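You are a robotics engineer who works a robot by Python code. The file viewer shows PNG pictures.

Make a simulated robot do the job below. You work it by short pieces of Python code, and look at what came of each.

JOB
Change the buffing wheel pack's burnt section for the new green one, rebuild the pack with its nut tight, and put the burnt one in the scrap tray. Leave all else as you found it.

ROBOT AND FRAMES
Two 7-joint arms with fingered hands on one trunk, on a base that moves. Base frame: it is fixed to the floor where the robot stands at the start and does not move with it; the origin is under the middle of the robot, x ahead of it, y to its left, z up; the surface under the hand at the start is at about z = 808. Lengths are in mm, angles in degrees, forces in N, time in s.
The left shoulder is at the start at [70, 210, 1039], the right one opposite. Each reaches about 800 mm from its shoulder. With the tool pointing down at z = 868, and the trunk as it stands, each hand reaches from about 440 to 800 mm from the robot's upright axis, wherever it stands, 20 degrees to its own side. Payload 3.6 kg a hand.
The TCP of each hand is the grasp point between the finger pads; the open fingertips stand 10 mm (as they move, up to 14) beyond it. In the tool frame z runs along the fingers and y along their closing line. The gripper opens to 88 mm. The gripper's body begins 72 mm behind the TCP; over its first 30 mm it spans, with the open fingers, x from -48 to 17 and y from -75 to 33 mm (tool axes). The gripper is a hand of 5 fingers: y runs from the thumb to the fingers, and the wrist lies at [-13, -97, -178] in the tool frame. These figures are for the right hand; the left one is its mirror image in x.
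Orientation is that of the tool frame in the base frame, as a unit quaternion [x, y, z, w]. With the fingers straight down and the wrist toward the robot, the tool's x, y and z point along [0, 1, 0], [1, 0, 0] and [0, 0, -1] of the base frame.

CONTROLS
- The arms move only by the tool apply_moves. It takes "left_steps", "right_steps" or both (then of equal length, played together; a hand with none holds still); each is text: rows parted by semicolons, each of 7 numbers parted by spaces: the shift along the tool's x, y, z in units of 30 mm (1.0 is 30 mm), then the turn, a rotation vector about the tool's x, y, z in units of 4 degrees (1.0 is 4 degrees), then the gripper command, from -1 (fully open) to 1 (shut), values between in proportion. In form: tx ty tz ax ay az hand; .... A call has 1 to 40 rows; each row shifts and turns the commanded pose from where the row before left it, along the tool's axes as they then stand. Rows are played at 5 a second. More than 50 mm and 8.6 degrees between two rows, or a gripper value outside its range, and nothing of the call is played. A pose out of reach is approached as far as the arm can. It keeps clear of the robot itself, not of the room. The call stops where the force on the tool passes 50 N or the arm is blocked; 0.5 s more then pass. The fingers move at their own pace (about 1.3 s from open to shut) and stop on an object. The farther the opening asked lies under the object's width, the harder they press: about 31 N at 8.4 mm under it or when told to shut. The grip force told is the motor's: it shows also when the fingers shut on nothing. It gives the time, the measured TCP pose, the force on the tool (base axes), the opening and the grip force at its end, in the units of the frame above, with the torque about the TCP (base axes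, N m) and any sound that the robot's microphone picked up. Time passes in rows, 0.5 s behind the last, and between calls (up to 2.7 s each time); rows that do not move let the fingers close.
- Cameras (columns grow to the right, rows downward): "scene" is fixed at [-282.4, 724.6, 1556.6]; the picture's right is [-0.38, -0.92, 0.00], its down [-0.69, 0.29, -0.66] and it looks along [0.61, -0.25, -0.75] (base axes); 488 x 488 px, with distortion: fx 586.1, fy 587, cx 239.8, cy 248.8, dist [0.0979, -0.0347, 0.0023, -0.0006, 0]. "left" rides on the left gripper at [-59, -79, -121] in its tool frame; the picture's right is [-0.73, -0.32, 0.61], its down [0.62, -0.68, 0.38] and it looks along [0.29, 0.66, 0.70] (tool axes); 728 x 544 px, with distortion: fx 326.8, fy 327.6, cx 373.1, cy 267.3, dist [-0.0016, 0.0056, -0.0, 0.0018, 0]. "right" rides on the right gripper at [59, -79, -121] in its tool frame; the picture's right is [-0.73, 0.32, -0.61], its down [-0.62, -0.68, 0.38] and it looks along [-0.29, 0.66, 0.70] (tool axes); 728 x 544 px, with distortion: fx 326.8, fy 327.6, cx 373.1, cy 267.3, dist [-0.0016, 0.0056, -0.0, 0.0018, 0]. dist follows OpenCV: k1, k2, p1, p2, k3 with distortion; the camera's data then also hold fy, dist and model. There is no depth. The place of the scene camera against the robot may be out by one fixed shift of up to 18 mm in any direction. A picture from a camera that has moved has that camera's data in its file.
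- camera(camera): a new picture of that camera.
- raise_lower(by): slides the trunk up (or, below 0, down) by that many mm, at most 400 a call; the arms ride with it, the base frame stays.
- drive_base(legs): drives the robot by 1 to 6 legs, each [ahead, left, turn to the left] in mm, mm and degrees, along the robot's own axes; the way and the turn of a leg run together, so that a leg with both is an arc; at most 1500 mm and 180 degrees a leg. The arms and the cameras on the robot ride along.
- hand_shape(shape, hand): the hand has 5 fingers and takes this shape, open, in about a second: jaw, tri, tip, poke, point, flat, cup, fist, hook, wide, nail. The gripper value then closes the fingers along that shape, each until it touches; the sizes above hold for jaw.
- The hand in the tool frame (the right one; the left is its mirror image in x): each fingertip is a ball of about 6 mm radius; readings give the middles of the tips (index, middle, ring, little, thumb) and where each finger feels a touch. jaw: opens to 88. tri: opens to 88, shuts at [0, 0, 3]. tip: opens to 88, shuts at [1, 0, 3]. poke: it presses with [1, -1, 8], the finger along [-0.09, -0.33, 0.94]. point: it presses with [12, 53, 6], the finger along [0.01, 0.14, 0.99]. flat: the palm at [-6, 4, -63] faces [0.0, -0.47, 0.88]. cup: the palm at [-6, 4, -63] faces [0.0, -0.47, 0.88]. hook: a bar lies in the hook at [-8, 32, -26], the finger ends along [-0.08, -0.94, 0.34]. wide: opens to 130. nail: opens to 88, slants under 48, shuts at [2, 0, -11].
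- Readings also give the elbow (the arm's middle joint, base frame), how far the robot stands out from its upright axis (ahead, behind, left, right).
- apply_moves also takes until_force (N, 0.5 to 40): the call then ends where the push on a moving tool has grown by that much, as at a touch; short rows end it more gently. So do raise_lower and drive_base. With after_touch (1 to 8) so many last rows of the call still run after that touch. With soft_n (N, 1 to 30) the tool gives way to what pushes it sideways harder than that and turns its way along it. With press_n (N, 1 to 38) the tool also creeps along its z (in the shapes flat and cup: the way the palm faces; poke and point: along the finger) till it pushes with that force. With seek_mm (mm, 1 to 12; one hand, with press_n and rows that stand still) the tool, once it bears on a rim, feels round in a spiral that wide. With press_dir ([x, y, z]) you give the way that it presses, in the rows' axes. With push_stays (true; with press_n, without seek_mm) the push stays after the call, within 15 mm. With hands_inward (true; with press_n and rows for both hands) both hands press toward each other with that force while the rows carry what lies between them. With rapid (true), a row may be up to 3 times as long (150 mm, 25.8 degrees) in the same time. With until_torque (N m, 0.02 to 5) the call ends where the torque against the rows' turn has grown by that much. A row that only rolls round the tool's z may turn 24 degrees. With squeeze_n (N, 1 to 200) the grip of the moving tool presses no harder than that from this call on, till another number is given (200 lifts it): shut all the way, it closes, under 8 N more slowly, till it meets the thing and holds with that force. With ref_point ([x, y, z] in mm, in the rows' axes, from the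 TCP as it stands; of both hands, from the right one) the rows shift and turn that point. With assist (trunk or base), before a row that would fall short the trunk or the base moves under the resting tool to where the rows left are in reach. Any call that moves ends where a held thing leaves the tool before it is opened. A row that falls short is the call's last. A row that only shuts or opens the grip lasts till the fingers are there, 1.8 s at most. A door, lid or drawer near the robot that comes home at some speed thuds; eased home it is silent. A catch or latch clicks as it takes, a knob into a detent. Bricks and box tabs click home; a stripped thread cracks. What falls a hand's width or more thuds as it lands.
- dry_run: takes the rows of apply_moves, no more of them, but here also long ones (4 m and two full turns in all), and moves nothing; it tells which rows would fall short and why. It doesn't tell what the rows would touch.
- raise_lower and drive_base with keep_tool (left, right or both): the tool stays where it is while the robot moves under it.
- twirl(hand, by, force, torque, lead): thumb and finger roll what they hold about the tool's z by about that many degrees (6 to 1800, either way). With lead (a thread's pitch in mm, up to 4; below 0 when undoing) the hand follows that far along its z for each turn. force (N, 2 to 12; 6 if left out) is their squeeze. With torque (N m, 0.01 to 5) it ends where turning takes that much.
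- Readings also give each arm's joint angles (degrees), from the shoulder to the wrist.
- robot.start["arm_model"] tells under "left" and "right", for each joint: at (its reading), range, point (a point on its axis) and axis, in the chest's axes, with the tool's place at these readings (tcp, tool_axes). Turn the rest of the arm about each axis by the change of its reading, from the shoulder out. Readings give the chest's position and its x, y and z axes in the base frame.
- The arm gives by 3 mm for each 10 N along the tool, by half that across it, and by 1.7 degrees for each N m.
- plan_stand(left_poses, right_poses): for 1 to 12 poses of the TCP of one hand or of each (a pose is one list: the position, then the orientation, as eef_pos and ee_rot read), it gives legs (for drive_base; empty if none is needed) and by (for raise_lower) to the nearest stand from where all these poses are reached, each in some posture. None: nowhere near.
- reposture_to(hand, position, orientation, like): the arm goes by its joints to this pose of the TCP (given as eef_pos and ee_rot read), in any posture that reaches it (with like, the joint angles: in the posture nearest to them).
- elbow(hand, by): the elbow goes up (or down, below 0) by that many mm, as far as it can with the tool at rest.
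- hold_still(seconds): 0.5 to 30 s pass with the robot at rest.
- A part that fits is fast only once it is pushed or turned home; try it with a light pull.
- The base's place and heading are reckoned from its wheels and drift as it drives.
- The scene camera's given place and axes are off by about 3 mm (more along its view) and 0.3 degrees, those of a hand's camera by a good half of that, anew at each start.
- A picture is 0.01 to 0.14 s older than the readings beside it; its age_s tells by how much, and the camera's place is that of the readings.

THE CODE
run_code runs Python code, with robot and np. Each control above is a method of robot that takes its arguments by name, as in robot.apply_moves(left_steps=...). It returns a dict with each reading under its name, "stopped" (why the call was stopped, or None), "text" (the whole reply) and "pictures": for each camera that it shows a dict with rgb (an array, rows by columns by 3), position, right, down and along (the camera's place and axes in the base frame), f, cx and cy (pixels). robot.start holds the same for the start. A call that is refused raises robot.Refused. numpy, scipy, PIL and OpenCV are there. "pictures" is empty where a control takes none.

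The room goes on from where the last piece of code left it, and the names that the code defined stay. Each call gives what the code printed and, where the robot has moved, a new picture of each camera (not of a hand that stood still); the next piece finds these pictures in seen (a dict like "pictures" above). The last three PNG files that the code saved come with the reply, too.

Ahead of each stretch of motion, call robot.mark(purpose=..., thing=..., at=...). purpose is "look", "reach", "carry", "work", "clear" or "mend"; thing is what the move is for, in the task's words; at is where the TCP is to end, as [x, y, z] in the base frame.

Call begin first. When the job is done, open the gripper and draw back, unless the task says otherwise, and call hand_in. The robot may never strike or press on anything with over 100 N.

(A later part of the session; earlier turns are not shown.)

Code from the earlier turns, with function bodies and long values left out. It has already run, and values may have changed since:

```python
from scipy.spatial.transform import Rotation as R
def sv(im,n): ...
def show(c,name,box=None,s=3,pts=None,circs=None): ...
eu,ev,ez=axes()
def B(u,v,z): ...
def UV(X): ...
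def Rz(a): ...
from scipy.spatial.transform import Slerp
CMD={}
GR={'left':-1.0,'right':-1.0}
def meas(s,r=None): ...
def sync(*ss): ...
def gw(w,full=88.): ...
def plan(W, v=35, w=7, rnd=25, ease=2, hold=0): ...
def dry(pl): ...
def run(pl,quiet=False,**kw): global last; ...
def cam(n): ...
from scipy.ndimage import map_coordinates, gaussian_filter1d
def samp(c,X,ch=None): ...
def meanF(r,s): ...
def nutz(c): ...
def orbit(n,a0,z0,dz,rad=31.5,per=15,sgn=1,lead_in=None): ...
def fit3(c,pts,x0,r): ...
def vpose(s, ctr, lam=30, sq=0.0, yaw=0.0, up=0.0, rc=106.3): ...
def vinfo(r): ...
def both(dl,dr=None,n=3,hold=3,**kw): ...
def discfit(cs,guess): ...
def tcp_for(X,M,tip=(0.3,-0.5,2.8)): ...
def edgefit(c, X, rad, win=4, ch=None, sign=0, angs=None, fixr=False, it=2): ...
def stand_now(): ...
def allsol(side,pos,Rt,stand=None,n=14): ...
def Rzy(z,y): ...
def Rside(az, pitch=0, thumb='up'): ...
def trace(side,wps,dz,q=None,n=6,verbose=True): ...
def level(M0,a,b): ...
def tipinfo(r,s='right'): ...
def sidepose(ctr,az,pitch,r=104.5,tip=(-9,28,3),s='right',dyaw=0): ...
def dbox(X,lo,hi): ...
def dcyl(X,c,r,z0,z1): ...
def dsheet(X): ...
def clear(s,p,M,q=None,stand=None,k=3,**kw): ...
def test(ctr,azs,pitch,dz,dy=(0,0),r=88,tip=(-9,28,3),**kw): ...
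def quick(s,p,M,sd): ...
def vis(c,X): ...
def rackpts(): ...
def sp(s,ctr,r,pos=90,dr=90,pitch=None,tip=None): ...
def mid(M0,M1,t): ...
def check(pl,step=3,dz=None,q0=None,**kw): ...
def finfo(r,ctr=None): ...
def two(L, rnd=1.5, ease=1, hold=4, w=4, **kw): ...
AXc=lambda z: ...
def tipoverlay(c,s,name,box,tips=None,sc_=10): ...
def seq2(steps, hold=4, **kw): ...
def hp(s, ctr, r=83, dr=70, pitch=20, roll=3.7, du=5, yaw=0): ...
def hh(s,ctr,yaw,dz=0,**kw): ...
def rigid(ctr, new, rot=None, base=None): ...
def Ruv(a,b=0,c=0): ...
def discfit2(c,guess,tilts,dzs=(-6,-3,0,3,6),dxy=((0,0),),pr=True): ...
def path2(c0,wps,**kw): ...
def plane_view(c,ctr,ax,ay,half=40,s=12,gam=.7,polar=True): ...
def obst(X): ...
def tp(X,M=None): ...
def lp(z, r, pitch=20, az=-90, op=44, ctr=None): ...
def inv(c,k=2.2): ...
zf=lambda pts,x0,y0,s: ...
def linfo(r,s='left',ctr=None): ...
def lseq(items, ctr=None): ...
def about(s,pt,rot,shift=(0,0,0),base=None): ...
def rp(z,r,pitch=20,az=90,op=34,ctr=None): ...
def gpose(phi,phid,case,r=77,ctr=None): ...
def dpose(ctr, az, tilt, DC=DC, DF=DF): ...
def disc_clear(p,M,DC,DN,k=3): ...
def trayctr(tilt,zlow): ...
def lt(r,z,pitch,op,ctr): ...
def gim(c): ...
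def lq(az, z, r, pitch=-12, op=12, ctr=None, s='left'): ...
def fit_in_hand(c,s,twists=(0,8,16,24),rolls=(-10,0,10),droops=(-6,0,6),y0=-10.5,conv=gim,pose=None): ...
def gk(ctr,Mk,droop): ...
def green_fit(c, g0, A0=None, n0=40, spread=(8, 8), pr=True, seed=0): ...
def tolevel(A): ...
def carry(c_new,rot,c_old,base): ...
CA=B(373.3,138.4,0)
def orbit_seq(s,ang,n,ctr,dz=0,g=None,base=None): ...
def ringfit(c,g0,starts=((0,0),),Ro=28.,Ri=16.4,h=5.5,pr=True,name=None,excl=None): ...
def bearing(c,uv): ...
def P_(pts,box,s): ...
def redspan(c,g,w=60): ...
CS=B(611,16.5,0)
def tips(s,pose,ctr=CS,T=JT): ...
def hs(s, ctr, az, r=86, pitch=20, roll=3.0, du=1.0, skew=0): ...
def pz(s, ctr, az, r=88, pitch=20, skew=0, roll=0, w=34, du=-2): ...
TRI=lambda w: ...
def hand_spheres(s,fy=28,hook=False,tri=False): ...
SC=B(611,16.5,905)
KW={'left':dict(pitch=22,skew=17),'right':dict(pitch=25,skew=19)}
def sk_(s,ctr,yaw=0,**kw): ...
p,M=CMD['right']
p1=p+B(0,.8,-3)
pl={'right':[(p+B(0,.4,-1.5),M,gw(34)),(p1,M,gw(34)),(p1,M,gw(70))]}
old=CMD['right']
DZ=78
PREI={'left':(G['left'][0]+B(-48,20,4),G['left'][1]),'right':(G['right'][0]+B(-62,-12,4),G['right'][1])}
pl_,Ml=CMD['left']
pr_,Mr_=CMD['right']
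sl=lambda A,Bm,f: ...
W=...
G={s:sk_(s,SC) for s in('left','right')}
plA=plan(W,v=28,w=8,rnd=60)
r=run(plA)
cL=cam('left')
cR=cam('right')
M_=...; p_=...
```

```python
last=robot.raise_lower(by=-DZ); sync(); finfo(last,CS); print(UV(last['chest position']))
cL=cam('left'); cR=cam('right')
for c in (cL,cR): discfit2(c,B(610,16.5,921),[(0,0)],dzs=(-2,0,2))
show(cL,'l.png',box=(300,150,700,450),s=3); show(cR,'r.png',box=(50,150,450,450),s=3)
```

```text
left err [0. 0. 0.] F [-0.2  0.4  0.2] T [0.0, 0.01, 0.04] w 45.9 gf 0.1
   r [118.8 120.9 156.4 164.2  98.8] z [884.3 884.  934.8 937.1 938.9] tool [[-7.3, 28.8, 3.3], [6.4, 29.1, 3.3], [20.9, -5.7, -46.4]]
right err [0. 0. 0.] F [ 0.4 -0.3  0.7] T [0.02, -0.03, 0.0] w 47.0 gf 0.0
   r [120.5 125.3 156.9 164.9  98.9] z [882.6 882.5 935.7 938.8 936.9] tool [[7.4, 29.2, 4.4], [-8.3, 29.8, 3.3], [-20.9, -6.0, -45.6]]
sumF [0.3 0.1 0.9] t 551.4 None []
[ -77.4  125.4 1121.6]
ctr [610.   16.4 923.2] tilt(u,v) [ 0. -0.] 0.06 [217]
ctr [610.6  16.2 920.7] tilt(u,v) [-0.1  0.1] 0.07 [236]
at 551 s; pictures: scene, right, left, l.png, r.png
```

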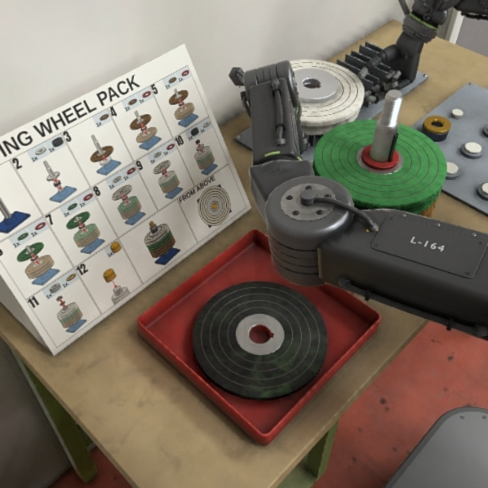

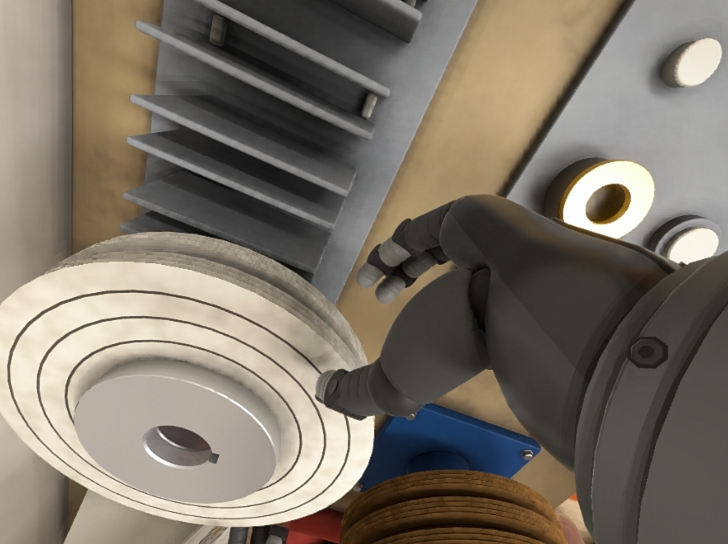

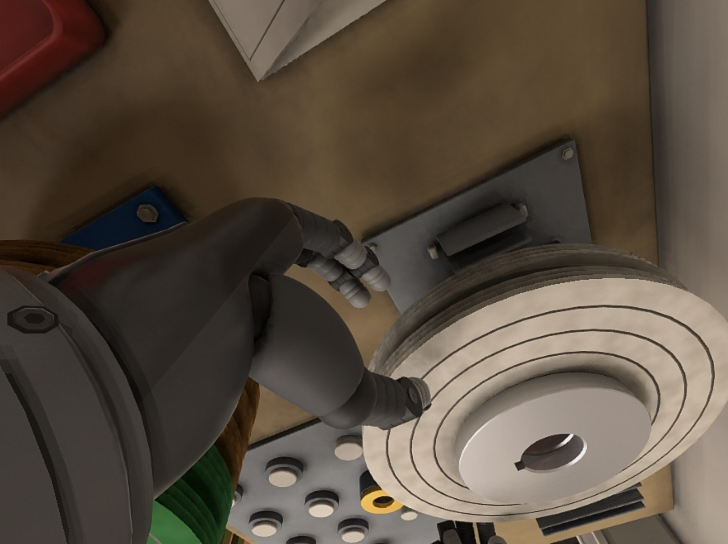

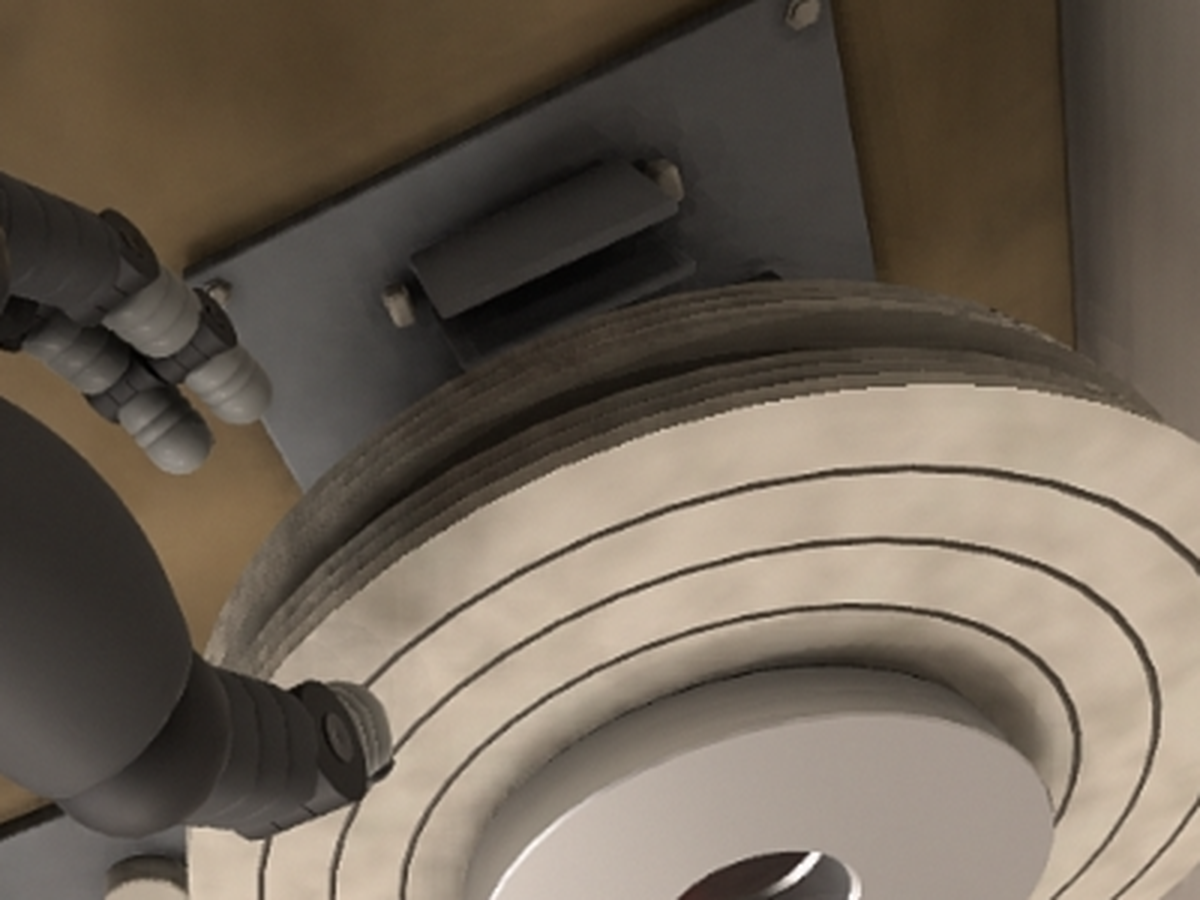

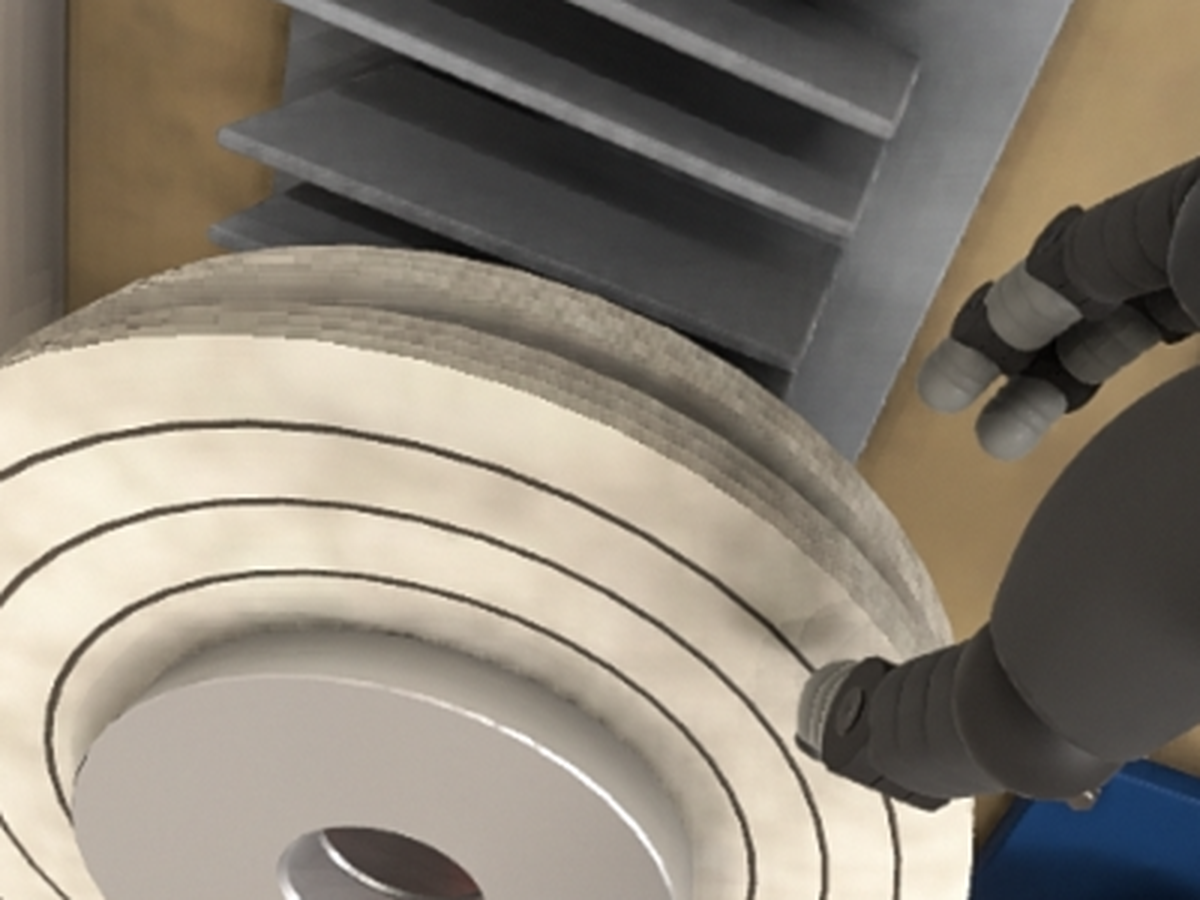

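```python
SC=B(610.3,16.3,905.8); CS=B(610.3,16.3,0)
G={s:sk_(s,SC) for s in('left','right')}
W={'left':[(CMD['left'][0]+B(7,-3,-5.5),G['left'][1],None,5),(G['left'][0]+B(-16,6,0),G['left'][1],None,7),(*G['left'],None,5)],
   'right':[(CMD['right'][0]+B(9,2,-3),G['right'][1],None,5),(G['right'][0]+B(-20,-4,.5),G['right'][1],None,7),(G['right'][0]+B(0,0,.5),G['right'][1],None,5)]}
pl=plan(W,rnd=4,ease=1,hold=2); d=dry(pl)
if 'every row' in d['text']:
    r=run(pl,quiet=True); finfo(r,CS)
    for s in G: print(s,tips(s,meas(s),ctr=CS,T=np.array(r[s+'_fingertips'])*([1,1,1] if s=='right' else [-1,1,1])).tolist())
    cL=cam('left'); cR=cam('right')
    for c in (cL,cR): discfit2(c,B(610,16.5,921),[(0,0)],dzs=(-2,0,2))
```

```text
{'left': 15, 'right': 15} every row is in reach
left fingertips at the last pose, as now bent (base frame): [[524.0, 338.0, 878.0], [513.0, 329.0, 878.0], [481.0, 345.0, 929.0], [470.0, 342.0, 931.0], [532.0, 317.0, 933.0]]
right fingertips at the last pose, as now bent (base frame): [[595.0, 173.0, 878.0], [580.0, 171.0, 878.0], [569.0, 141.0, 931.0], [561.0, 135.0, 934.0], [586.0, 197.0, 932.0]]
left err [-0.   0.8 -0.9] F [-0.   0.9 -0.2] T [-0.03, -0.03, -0.03] w 45.9 gf 0.0
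   r [ 90.8  87.3 118.8 124.1  68.5] z [878.  877.7 928.6 930.9 932.6] tool [[-7.3, 28.8, 3.3], [6.4, 29.1, 3.3], [20.9, -5.7, -46.4]]
   touch [None, None, (101.0, 920.0), None, None]
right err [ 1.5 -1.5 -1.7] F [-0.3 -1.6  0.7] T [-0.0, -0.03, 0.0] w 47.2 gf 0.0
   r [ 91.5  88.  115.5 120.1  66.5] z [877.4 877.3 931.2 933.7 931.6] tool [[7.4, 29.2, 4.4], [-8.3, 29.8, 3.3], [-20.7, -6.4, -46.4]]
   touch [None, (119.5, 868.6), (98.9, 920.6), None, None]
sumF [-0.3 -0.8  0.5] t 554.6 None []
left [[4.5, 90.7, 90.8, 878.0], [-8.7, 86.9, 87.3, 877.7], [-32.0, 114.4, 118.8, 928.6], [-43.8, 116.1, 124.1, 930.9], [3.7, 68.4, 68.5, 932.6]]
right [[6.2, -91.3, 91.5, 877.4], [-9.1, -87.5, 88.0, 877.3], [-30.4, -111.4, 115.5, 931.2], [-40.6, -113.0, 120.1, 933.7], [6.8, -66.2, 66.5, 931.6]]
ctr [612.1  19.  923. ] tilt(u,v) [ 0.1 -0.1] 0.07 [194]
ctr [611.8  17.9 920.8] tilt(u,v) [0.  0.1] 0.05 [202]
at 555 s; pictures: scene, right, left
```

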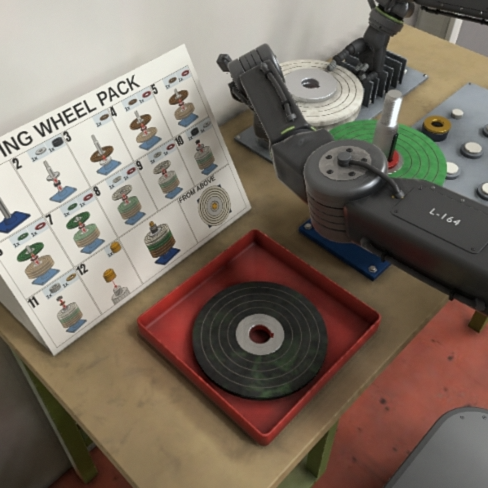

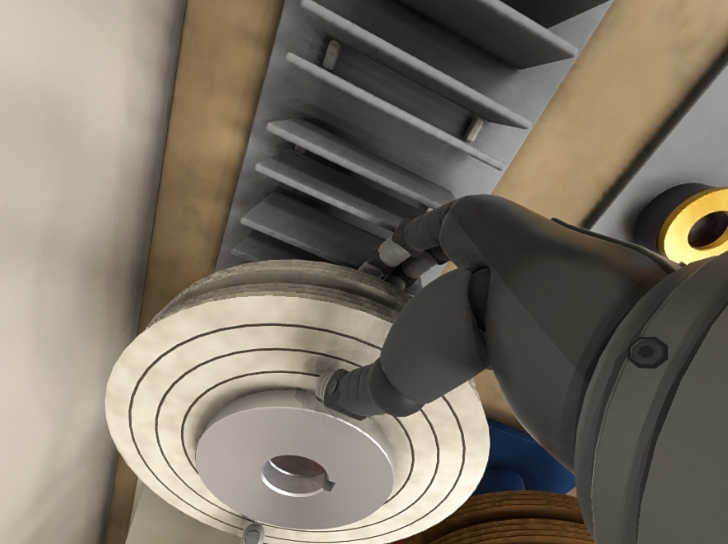

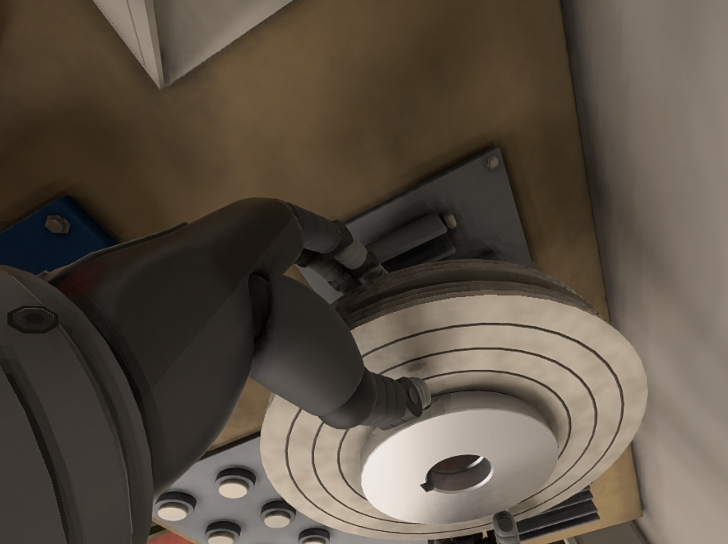

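```python
def silfit(c,X,z,angs,rad=100,win=7):
    # radius of the strongest edge along given directions (bench angles), at height z
    out=[]
    for a in angs:
        rr=rad+np.arange(-win,win+.01,.1); Q=np.r_[X[:2],z]+np.outer(rr,B(np.cos(np.radians(a)),np.sin(np.radians(a)),0))
        val=samp(c,Q[None],None)[0][0]; g=np.abs(np.gradient(gaussian_filter1d(val,3))); out.append(round(float(rr[g.argmax()]),1))
    return out
XL,_=discfit2(cL,B(612,19,923),[(0,0)],dzs=(0,)); XR,_=discfit2(cR,B(612,18,921),[(0,0)],dzs=(0,))
show(cL,'l.png',box=(330,230,660,380),s=4.5,circs=[(XL[0],XL[1],XL[2]-32.3,100),(XL[0],XL[1],XL[2]-12,100),(XL[0],XL[1],XL[2],100)])
show(cR,'r.png',box=(100,230,430,380),s=4.5,circs=[(XR[0],XR[1],XR[2]-32.3,100),(XR[0],XR[1],XR[2]-12,100),(XR[0],XR[1],XR[2],100)])
sv(np.hstack([plane_view(cL,XL+[0,0,10.5],-ev,eu,half=56,s=7),plane_view(cR,XR+[0,0,10.5],-ev,eu,half=56,s=7)]),'k.png')
```

```text
ctr [612.1  19.  923. ] tilt(u,v) [ 0.1 -0.1] 0.07 [193]
ctr [611.8  17.9 920.8] tilt(u,v) [0.  0.1] 0.05 [202]
at 555 s; pictures: l.png, r.png, k.png
```

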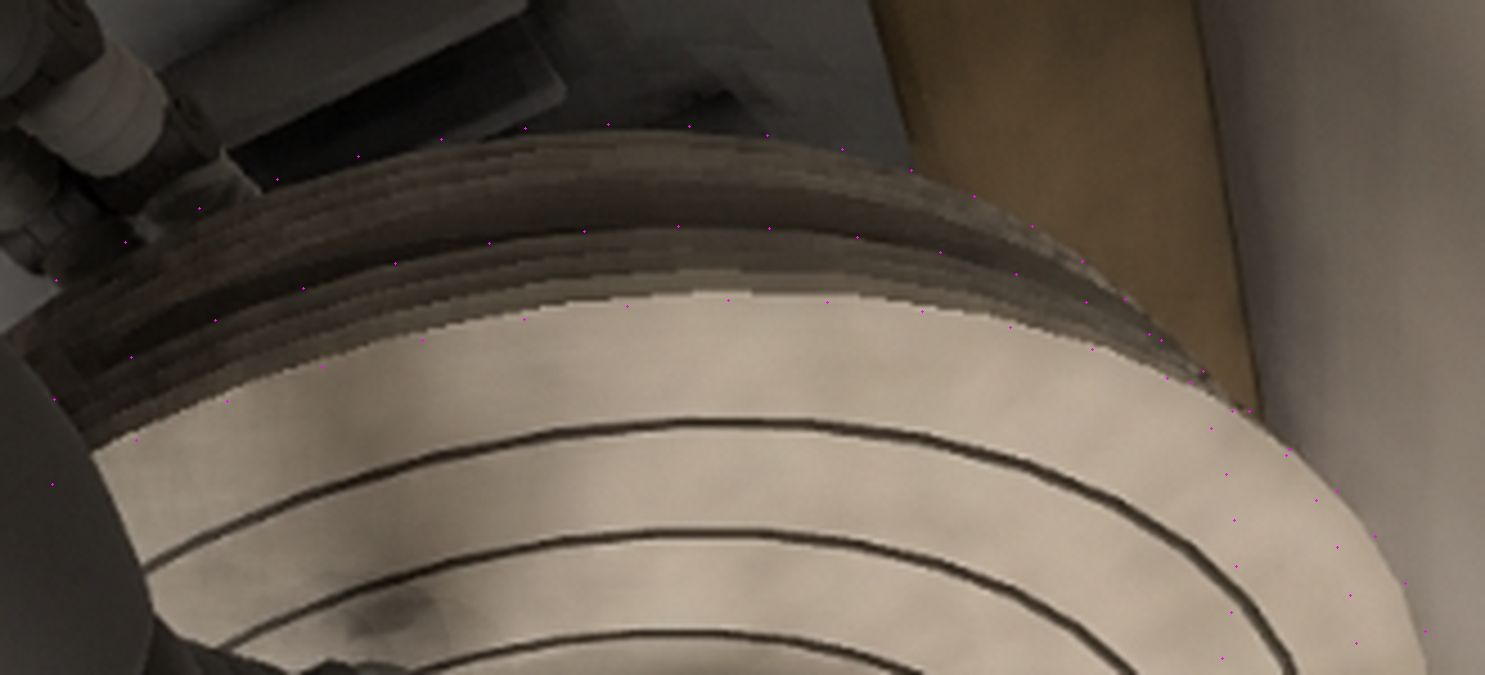

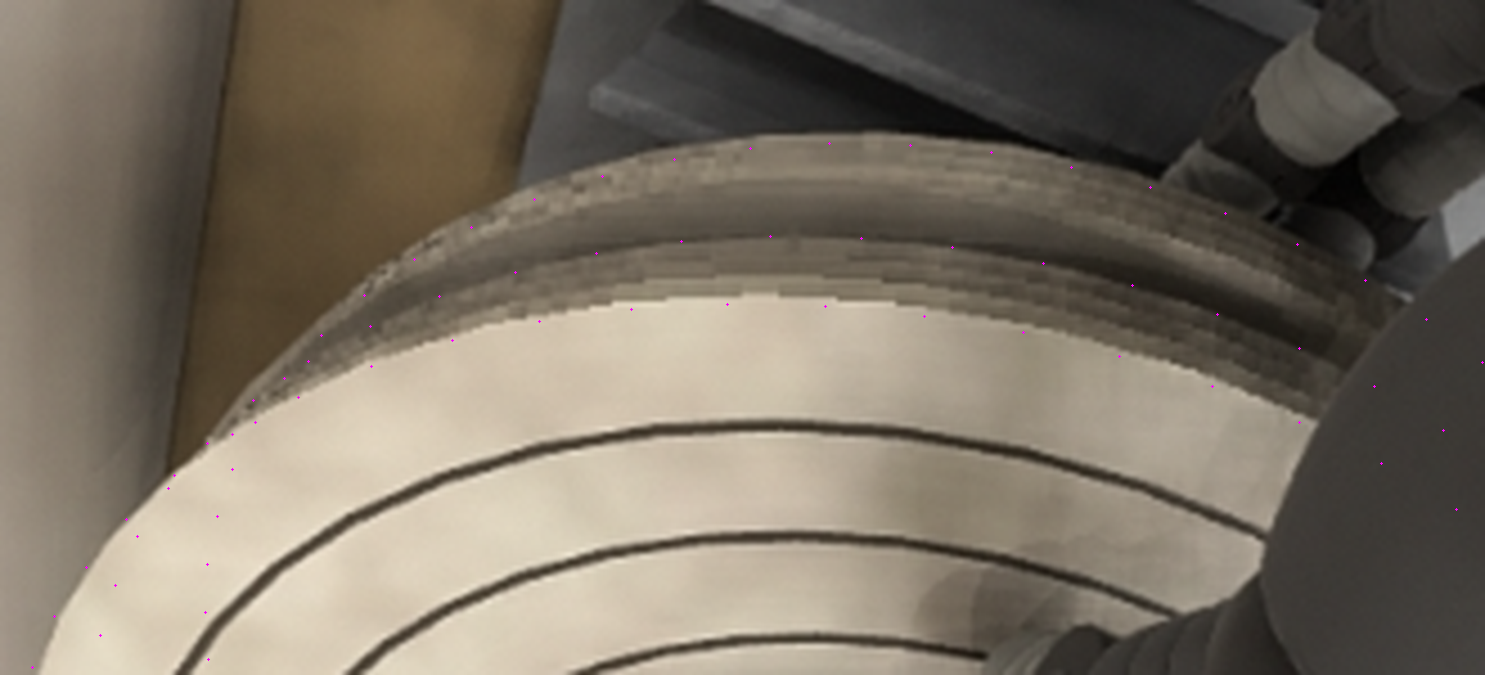

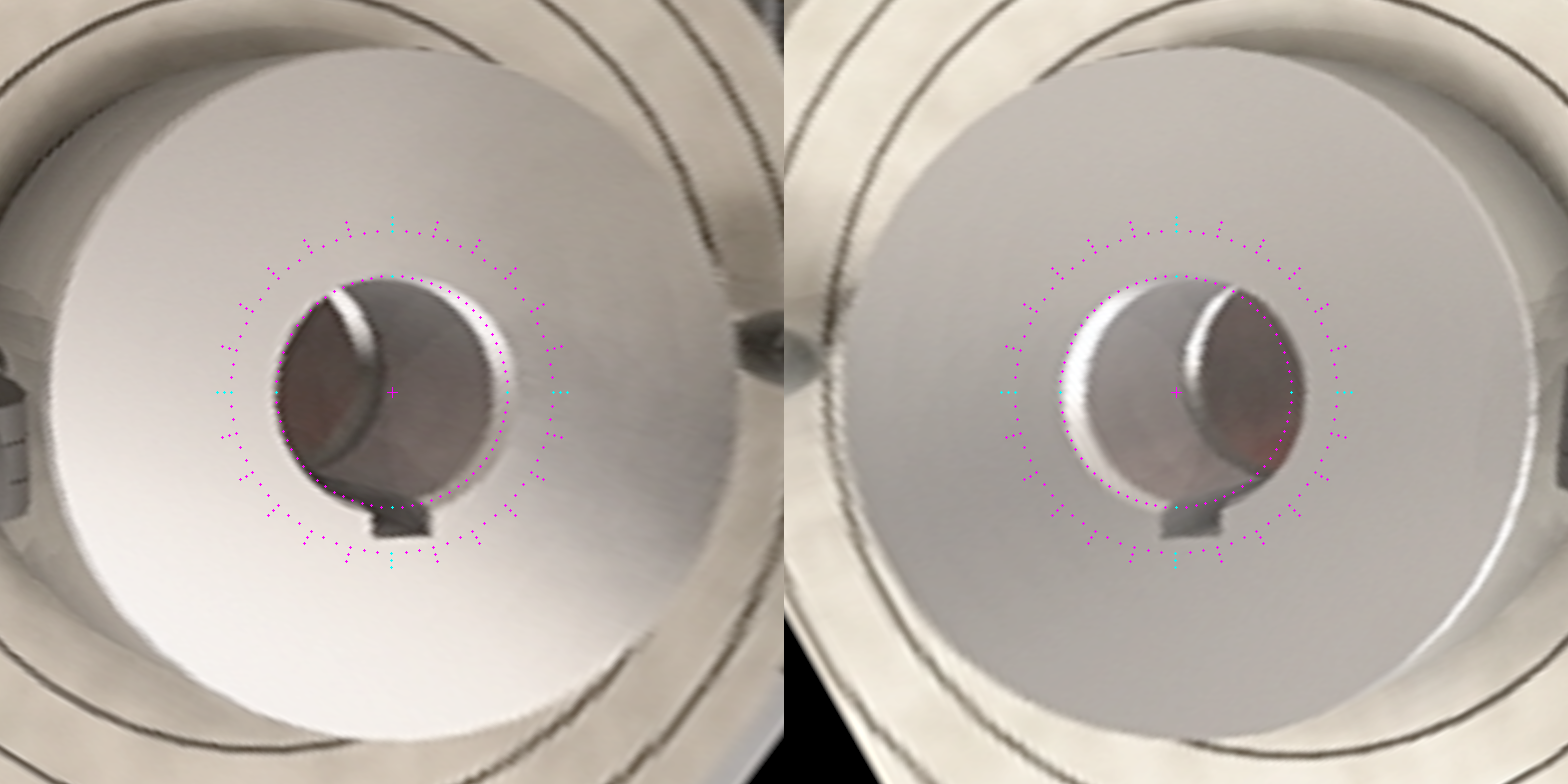

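```python
pl={'left':[(CMD['left'][0],CMD['left'][1],gw(41))]+[(CMD['left'][0],CMD['left'][1],1.)]*3,
    'right':[(CMD['right'][0]+B(0,0,.6),CMD['right'][1],gw(41))]+[(CMD['right'][0]+B(0,0,.6),CMD['right'][1],1.)]*3}
r=run(pl,quiet=True,squeeze_n=7); finfo(r,CS)
cL=cam('left'); cR=cam('right')
XL,AL=discfit2(cL,B(612,19,923),[(0,0),(2,0),(-2,0),(0,2),(0,-2)],dzs=(-2,0,2)); XR,AR=discfit2(cR,B(612,18,921),[(0,0),(2,0),(-2,0),(0,2),(0,-2)],dzs=(-2,0,2))
```

```text
left err [ 0.7 -0.3  0.6] F [0.1 0.2 0.7] T [-0.07, 0.01, -0.03] w 34.0 gf 7.3
   r [ 88.9  84.4 126.4 129.6  69.6] z [884.4 884.9 931.3 933.5 926.9] tool [[-8.8, 23.7, 2.8], [6.5, 23.1, 2.8], [21.2, -3.7, -55.1]]
   touch [(87.4, 889.0), (83.6, 889.4), None, None, (71.7, 922.5)]
right err [ 1.2  0.2 -2.6] F [0.2 0.1 0.5] T [0.09, -0.04, 0.0] w 34.7 gf 7.2
   r [ 88.7  83.9 122.7 127.1  68.8] z [882.2 882.2 931.9 935.  924.8] tool [[6.9, 24.2, 3.1], [-6.9, 23.9, 3.5], [-20.5, -3.8, -54.8]]
   touch [(88.9, 886.9), (84.5, 887.0), None, None, (68.7, 921.9)]
sumF [0.3 0.3 1.2] t 561.0 None []
ctr [613.1  18.5 923.3] tilt(u,v) [-0.1  0.1] 0.07 [198]
ctr [614.2  17.2 919.6] tilt(u,v) [-0.1  0.3] 0.06 [211]
at 562 s; pictures: scene, right, left
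```

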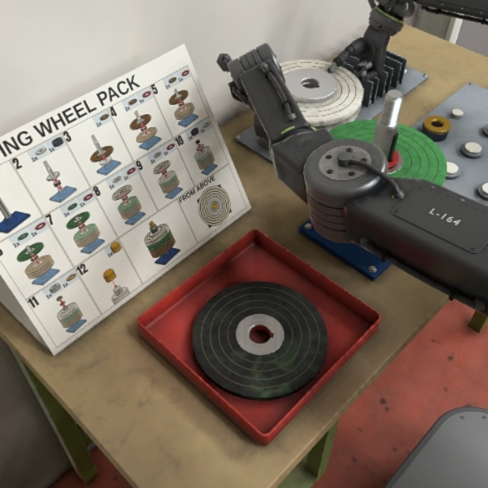

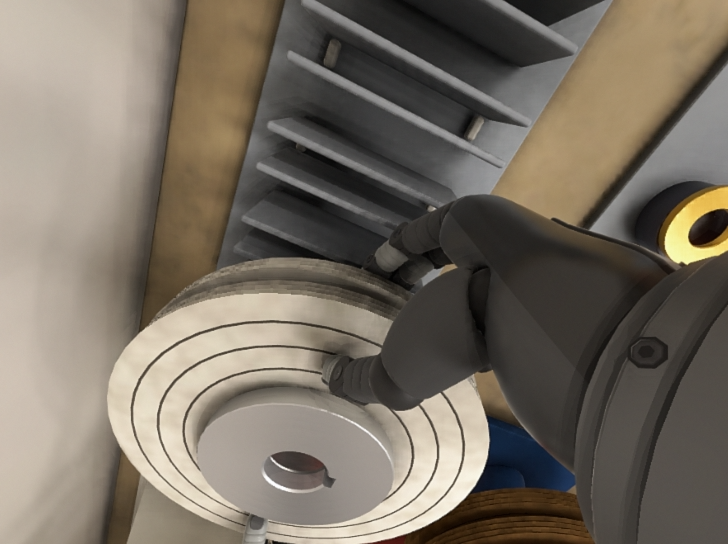

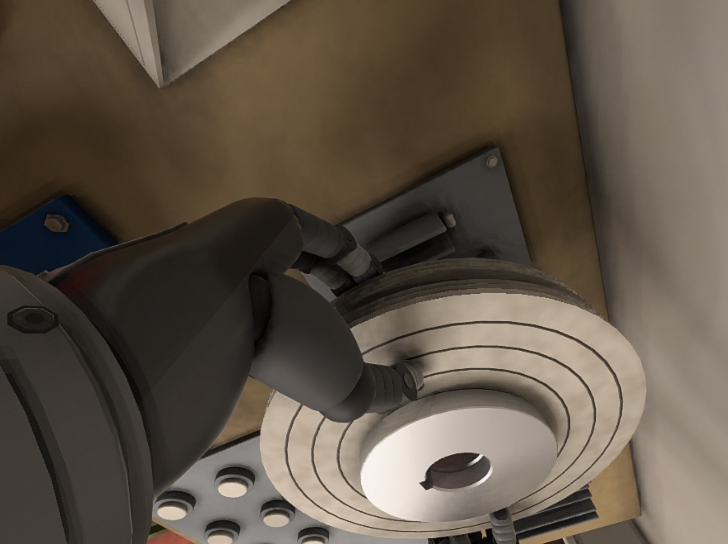

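```python
robot.mark(purpose='carry',thing='white sections with flange',at=sk_('right',B(373,138,1105),-3)[0].round().tolist())
c0=B(612.5,17.5,905)
pl=path2(c0,[(c0+B(0,0,5),None,2.5),(c0+B(-1,0,18),None,5)],rnd=2,ease=1,hold=1)
r=run(pl,quiet=True); finfo(r,CS)
cL=cam('left'); cR=cam('right')
TL=[(0,0),(3,0),(-3,0),(0,3),(0,-3)]
XL,AL=discfit2(cL,B(612,18.5,941),TL,dzs=(-3,0,3)); XR,AR=discfit2(cR,B(613,17,938),TL,dzs=(-3,0,3))
```

```text
left err [ 0.6  0.3 -2.4] F [-0.2  1.1 -2.3] T [-0.16, 0.04, 0.01] w 33.6 gf 7.4
   r [ 88.3  84.9 127.3 131.2  71.7] z [899.1 899.3 946.4 948.3 940.8] tool [[-7.6, 23.6, 3.6], [7.6, 23.7, 3.0], [21.2, -3.7, -55.1]]
   touch [(88.8, 902.2), (84.0, 902.5), None, None, (71.5, 937.9)]
right err [ 2.8  0.1 -1.4] F [ 0.7 -1.3 -3. ] T [0.11, -0.03, -0.01] w 33.6 gf 7.4
   r [ 89.5  83.9 122.6 126.9  68.5] z [901.2 901.4 951.2 954.2 943.5] tool [[8.1, 24.5, 3.0], [-6.9, 23.9, 3.5], [-20.5, -3.8, -54.8]]
   touch [(89.3, 905.3), (83.6, 905.4), None, None, (68.5, 939.2)]
sumF [ 0.5 -0.2 -5.3] t 564.0 None []
ctr [612.7  17.8 939.3] tilt(u,v) [1.6 0.7] 0.07 [201]
ctr [613.8  17.2 936.8] tilt(u,v) [1.5 0.8] 0.07 [213]
at 565 s; pictures: scene, right, left
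```

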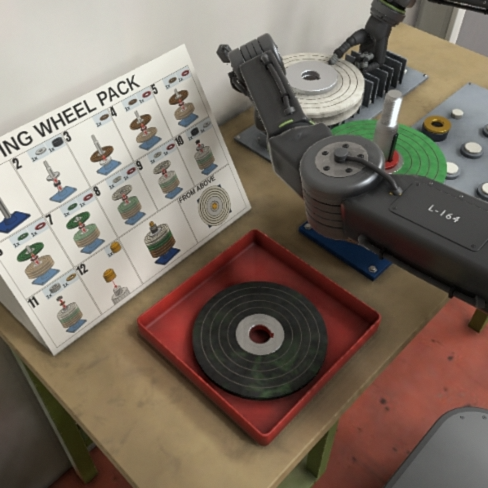

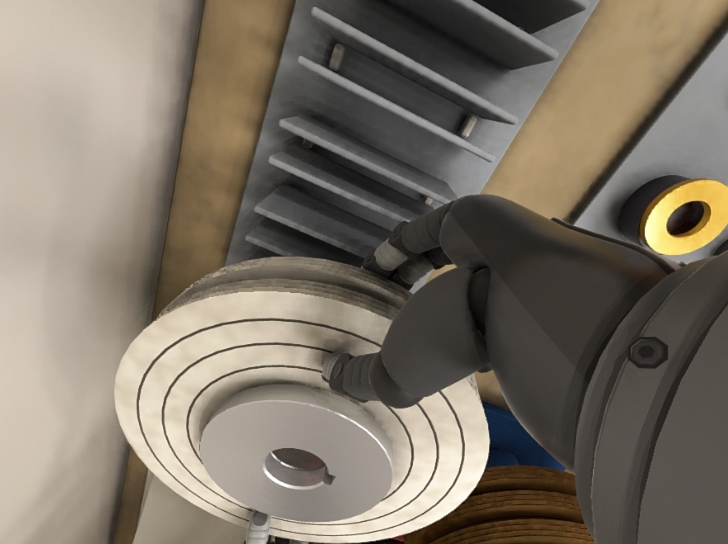

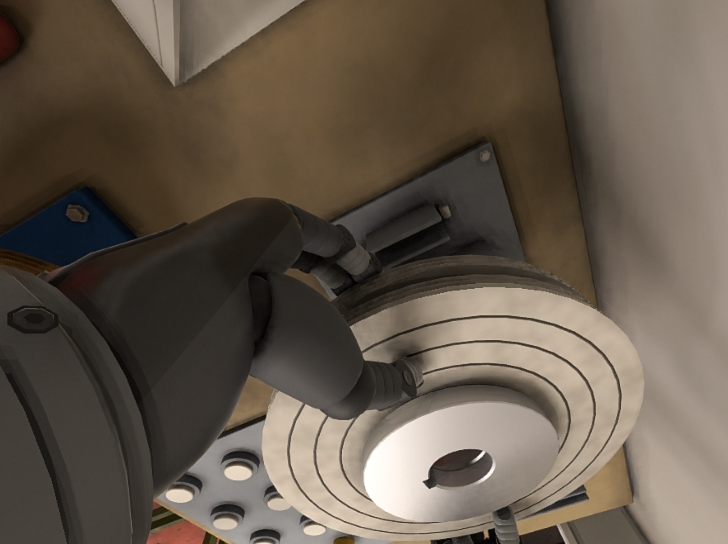

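```python
last=robot.hold_still(seconds=1); finfo(last,CS)
cL=cam('left'); XL,AL=discfit2(cL,B(612,18.5,939),[(1.6,.7),(3,.7)],dzs=(0,))
c0=B(613,17.5,922); Q=Ruv(.7,-2.2)
wps=[(B(600,22,955),Ruv(.4,-1.5),8),(B(560,42,1030),Rz(-1)@Q,14),(B(500,72,1100),Rz(-2)@Q,15),(B(430,109,1118),Rz(-2.5)@Q,15),(B(374,138,1112),Rz(-3)@Q,10)]
pl=path2(c0,wps,rnd=45,ease=3,hold=2); dry(pl)
STACKPARKED=False; check(pl,step=4,tri=True,fy=23,k=2)
for i in range(0,len(pl['left']),2):
    P=pl['left'][i]; c=P[0]+P[1]@CMD['left'][1].T@(c0-CMD['left'][0]); print(UV(c).round(),round(np.hypot(*UV(c-CA)[:2])-112),round(c[2]-17-1079),end=' | ')
```

```text
left err [ 0.6  0.6 -2.5] F [ 0.1  0.9 -2.7] T [-0.11, 0.02, 0.01] w 33.6 gf 7.3
   r [ 88.6  85.2 127.6 131.5  72. ] z [899.  899.2 946.3 948.2 940.7] tool [[-7.6, 23.6, 3.6], [7.6, 23.7, 3.0], [21.2, -3.7, -55.1]]
   touch [(88.8, 902.0), (84.4, 903.1), None, None, (71.6, 936.6)]
right err [ 2.8  0.2 -1.6] F [-0.  -0.9 -3. ] T [0.08, 0.0, -0.01] w 33.6 gf 6.2
   r [ 88.4  83.8 122.5 126.8  68.4] z [901.2 901.2 951.  954.  943.3] tool [[7.6, 23.9, 3.7], [-6.9, 23.9, 3.5], [-20.5, -3.8, -54.8]]
   touch [(89.1, 905.6), (82.9, 905.5), None, None, (69.4, 938.7)]
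sumF [ 0.   0.  -5.7] t 567.7 None []
ctr [612.6  17.7 939.2] tilt(u,v) [1.7 0.6] 0.05 [199]
{'left': 35, 'right': 35} every row is in reach
left fingertips at the last pose, as now bent (base frame): [[261.0, 354.0, 1091.0], [250.0, 346.0, 1090.0], [211.0, 371.0, 1137.0], [201.0, 368.0, 1139.0], [264.0, 336.0, 1133.0]]
right fingertips at the last pose, as now bent (base frame): [[323.0, 189.0, 1090.0], [309.0, 189.0, 1089.0], [294.0, 146.0, 1137.0], [284.0, 142.0, 1139.0], [314.0, 207.0, 1132.0]]
l [602  99 943] (23, [93, 10, -107, 47, 125, -57, 134]) [('sheet', 'cam', 35), ('pack', 'knuckle', 62)]
l [586 106 977] (25, [100, 15, -109, 57, 126, -55, 139]) [('sheet', 'cam', 51), ('pack', 'knuckle', 52)]
l [ 561  119 1023] (26, [108, 20, -113, 68, 129, -55, 142]) [('pack', 'curl', 57), ('sheet', 'cam', 87)]
l [ 529  136 1067] (25, [116, 26, -115, 78, 131, -56, 145]) [('pack', 'mid', 84), ('spindle', 'knuckle', 87)]
l [ 490  156 1103] (24, [124, 32, -117, 88, 133, -56, 148]) [('spindle', 'curl', 64), ('pack', 'mid', 109)]
l [ 441  182 1118] (21, [132, 40, -120, 101, 133, -56, 150]) [('spindle', 'curl', 61), ('pack', 'mid', 124)]
l [ 404  202 1119] (18, [137, 47, -121, 110, 132, -56, 153]) [('spindle', 'mid', 76), ('pack', 'mid', 125)]
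l [ 376  216 1116] (17, [140, 52, -123, 116, 130, -56, 155]) [('spindle', 'mid', 89), ('pack', 'mid', 122)]
l [ 374  217 1116] (17, [140, 52, -123, 117, 130, -57, 155]) [('spindle', 'mid', 91), ('pack', 'mid', 122)]
r [603 -61 944] (17, [99, 31, -118, 51, -43, 62, -65]) [('rack', 'mid', 47), ('wall', 'cam', 89)]
r [586 -54 977] (19, [104, 35, -117, 61, -46, 61, -58]) [('rack', 'mid', 80), ('wall', 'cam', 107)]
r [ 560  -41 1023] (20, [112, 39, -119, 72, -48, 61, -50]) [('rack', 'mid', 128), ('wall', 'cam', 136)]
r [ 526  -24 1066] (19, [120, 42, -120, 83, -50, 61, -41]) [('pack', 'curl', 139), ('wall', 'cam', 171)]
r [ 485   -4 1102] (19, [128, 45, -120, 93, -51, 61, -32]) [('pack', 'mid', 142), ('spindle', 'curl', 152)]
r [ 434   23 1117] (20, [133, 47, -118, 105, -53, 60, -21]) [('spindle', 'curl', 118), ('pack', 'mid', 133)]
r [ 397   42 1118] (21, [135, 49, -117, 114, -56, 58, -12]) [('spindle', 'curl', 101), ('pack', 'mid', 127)]
r [ 368   57 1115] (22, [136, 49, -115, 120, -59, 57, -5]) [('spindle', 'mid', 90), ('pack', 'mid', 123)]
r [ 366   58 1115] (23, [136, 49, -115, 121, -59, 57, -5]) [('spindle', 'mid', 89), ('pack', 'mid', 122)]
[612.  18. 924.] 156 -172 | [609.  19. 933.] 152 -163 | [603.  21. 947.] 146 -149 | [596.  24. 961.] 139 -135 | [584.  30. 985.] 125 -111 | [ 571.   36. 1008.] 111 -88 | [ 557.   44. 1031.] 95 -65 | [ 540.   52. 1053.] 76 -43 | [ 522.   61. 1074.] 56 -22 | [ 502.   71. 1092.] 33 -4 | [ 479.   83. 1105.] 7 9 | [ 454.   96. 1112.] -21 16 | [ 430.  109. 1115.] -49 19 | [ 412.  118. 1116.] -68 20 | [ 395.  127. 1114.] -87 18 | [ 380.  135. 1113.] -104 17 | [ 374.  138. 1112.] -111 16 | [ 374.  138. 1112.] -111 16 |
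at 569 s; pictures: scene
```

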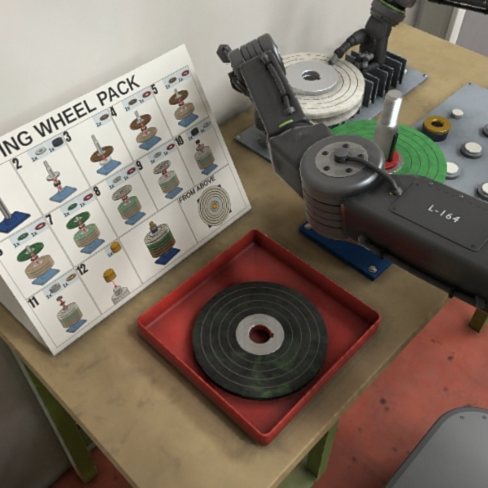

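```python
BASE0={s:CMD[s] for s in CMD}; C00=c0.copy()
wps=[(B(601,22,955),Ruv(.4,-1.5),8),(B(566,39,1035),Rz(-1)@Q,14),(B(515,64,1110),Rz(-2)@Q,14)]
pl=path2(c0,wps,rnd=40,ease=3,hold=1)
r=run(pl,quiet=True); finfo(r,B(515,64,0))
cL=cam('left'); cR=cam('right')
XL,AL=discfit2(cL,B(515,64,1127),TL,dzs=(-3,0,3)); XR,AR=discfit2(cR,B(515,64,1125),TL,dzs=(-3,0,3)); print(r['left_joint angles'],r['right_joint angles'],UV(r['chest position']))
```

```text
left err [-1.5  0.1 -1.4] F [-0.1  3.7 -3.4] T [-0.16, 0.03, 0.02] w 33.2 gf 6.8
   r [ 87.8  84.2 127.2 131.5  70.1] z [1088.8 1088.8 1135.2 1136.7 1130.8] tool [[-8.6, 24.3, 3.3], [7.6, 23.7, 3.0], [21.2, -3.7, -55.1]]
   touch [(87.4, 1092.5), (83.6, 1092.8), None, None, (69.2, 1126.9)]
right err [ 0.5  0.  -2.1] F [-0.3 -3.  -2.7] T [0.1, -0.03, -0.02] w 34.2 gf 6.6
   r [ 89.2  85.2 126.  130.8  71.7] z [1087.7 1087.2 1135.2 1137.8 1129.5] tool [[7.6, 23.9, 3.7], [-6.9, 23.9, 3.5], [-20.5, -3.8, -54.8]]
   touch [(90.6, 1091.0), (84.8, 1091.3), None, None, (70.0, 1125.6)]
sumF [-0.4  0.7 -6.1] t 575.5 None []
ctr [ 512.2   64.1 1127.2] tilt(u,v) [-0.7 -0.4] 0.07 [200]
ctr [ 513.4   64.1 1123.9] tilt(u,v) [-0.8 -0.1] 0.07 [210]
[110.0, 30.0, -94.0, 80.0, 116.9, -69.6, 153.7] [116.8, 46.0, -103.0, 85.6, -58.9, 71.3, -32.0] [ -77.8  125.  1122.1]
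at 576 s; pictures: scene, right, left
```

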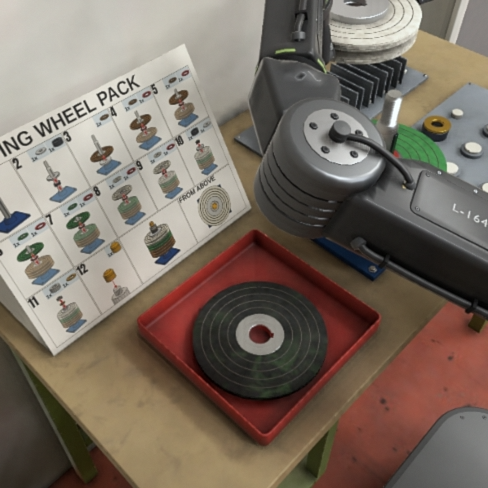

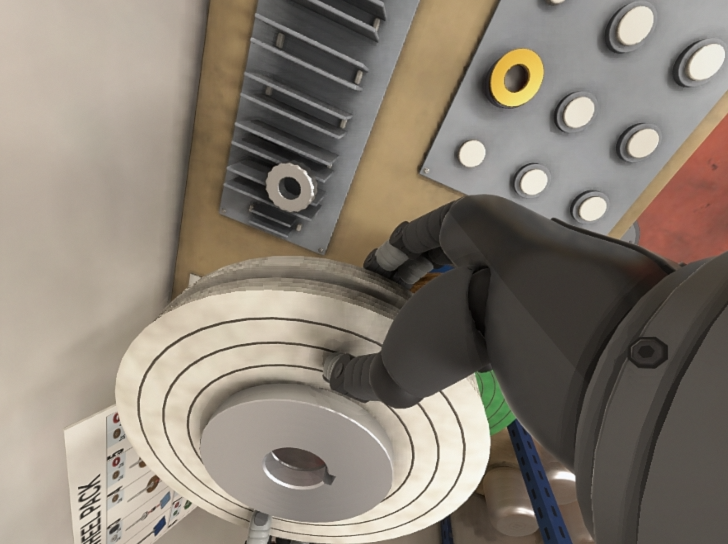

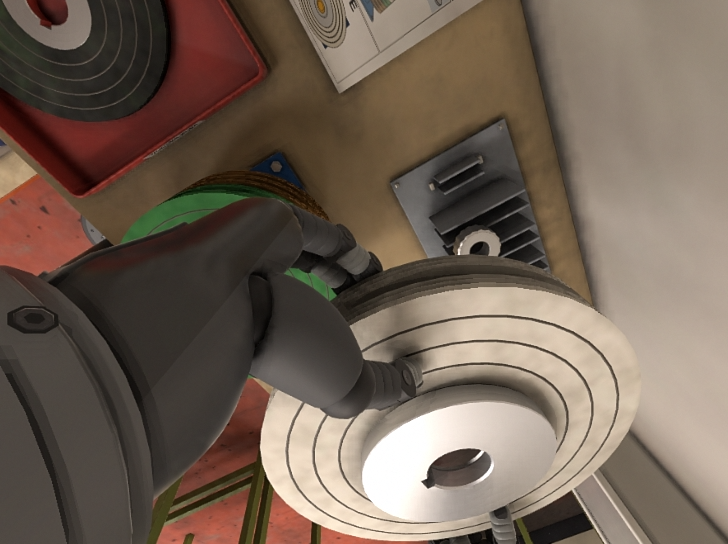

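```python
c0=B(515,64,1110)
pl=path2(c0,[(B(450,99,1116),Rz(-.5)@Ruv(-.1,.3),14),(B(376.5,139,1108),Rz(-1)@Ruv(-.2,.6),12)],rnd=40,ease=3,hold=2)
n=len(pl['left'])
pl['left']=[(p+B(0,.4,0)*min(1,i/4),M,g) for i,(p,M,g) in enumerate(pl['left'])]; pl['right']=[(p+B(0,-.4,0)*min(1,i/4),M,g) for i,(p,M,g) in enumerate(pl['right'])]
d=dry(pl)
if 'every row' in d['text']:
    r=run(pl,quiet=True); finfo(r,CA)
    cL=cam('left'); cR=cam('right'); cS=cam('scene')
    XL,AL=discfit2(cL,B(374,139,1125),TL,dzs=(-3,0,3)); XR,AR=discfit2(cR,B(374,139,1122),TL,dzs=(-3,0,3)); print(r['left_joint angles'],r['right_joint angles'],UV(r['chest position']))
    show(cL,'l.png',box=(330,230,660,380),s=4.5,circs=[(XL[0],XL[1],XL[2]-32.3,100),(XL[0],XL[1],XL[2]-12,100),(XL[0],XL[1],XL[2],100)])
    show(cR,'r.png',box=(100,230,430,380),s=4.5,circs=[(XR[0],XR[1],XR[2]-32.3,100),(XR[0],XR[1],XR[2]-12,100),(XR[0],XR[1],XR[2],100)])
    sv(np.hstack([plane_view(cL,XL+[0,0,10.5],-ev,eu,half=56,s=7),plane_view(cR,XR+[0,0,10.],-ev,eu,half=56,s=7)]),'k.png')
```

```text
{'left': 18, 'right': 18} every row is in reach
left fingertips at the last pose, as now bent (base frame): [[263.0, 357.0, 1087.0], [252.0, 348.0, 1087.0], [213.0, 374.0, 1133.0], [203.0, 370.0, 1135.0], [267.0, 340.0, 1128.0]]
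right fingertips at the last pose, as now bent (base frame): [[325.0, 191.0, 1086.0], [310.0, 190.0, 1086.0], [296.0, 148.0, 1134.0], [286.0, 144.0, 1136.0], [317.0, 208.0, 1127.0]]
left err [-0.4  0.5 -1.8] F [-0.4  0.4 -3. ] T [-0.09, 0.01, -0.01] w 33.5 gf 7.7
   r [ 89.3  85.  127.4 131.4  71.6] z [1086.7 1086.1 1132.8 1134.4 1128.2] tool [[-7.4, 23.8, 2.8], [8.2, 23.8, 3.0], [21.2, -3.7, -55.1]]
   touch [(88.3, 1089.8), (84.9, 1089.4), None, None, (70.6, 1124.4)]
right err [ 0.9 -0.4 -1.7] F [ 0.1 -0.3 -2.7] T [0.15, 0.0, -0.02] w 34.4 gf 6.8
   r [ 89.4  85.2 124.9 129.5  70.9] z [1086.4 1085.7 1134.6 1137.3 1127.9] tool [[7.6, 23.9, 3.7], [-8.1, 24.5, 3.2], [-20.5, -3.8, -54.8]]
   touch [(91.5, 1090.5), (84.8, 1090.5), None, None, (69.8, 1124.5)]
sumF [-0.3  0.1 -5.7] t 582.0 None []
ctr [ 374.8  140.4 1125.6] tilt(u,v) [ 0.4 -0.5] 0.07 [202]
ctr [ 373.4  139.8 1122.7] tilt(u,v) [ 0.3 -0.2] 0.07 [212]
[119.0, 56.1, -97.0, 116.3, 118.7, -67.7, 163.3] [125.9, 51.7, -102.9, 120.1, -64.0, 63.5, -1.8] [ -78.8  125.  1123.1]
at 583 s; pictures: scene, right, left, l.png, r.png, k.png
```

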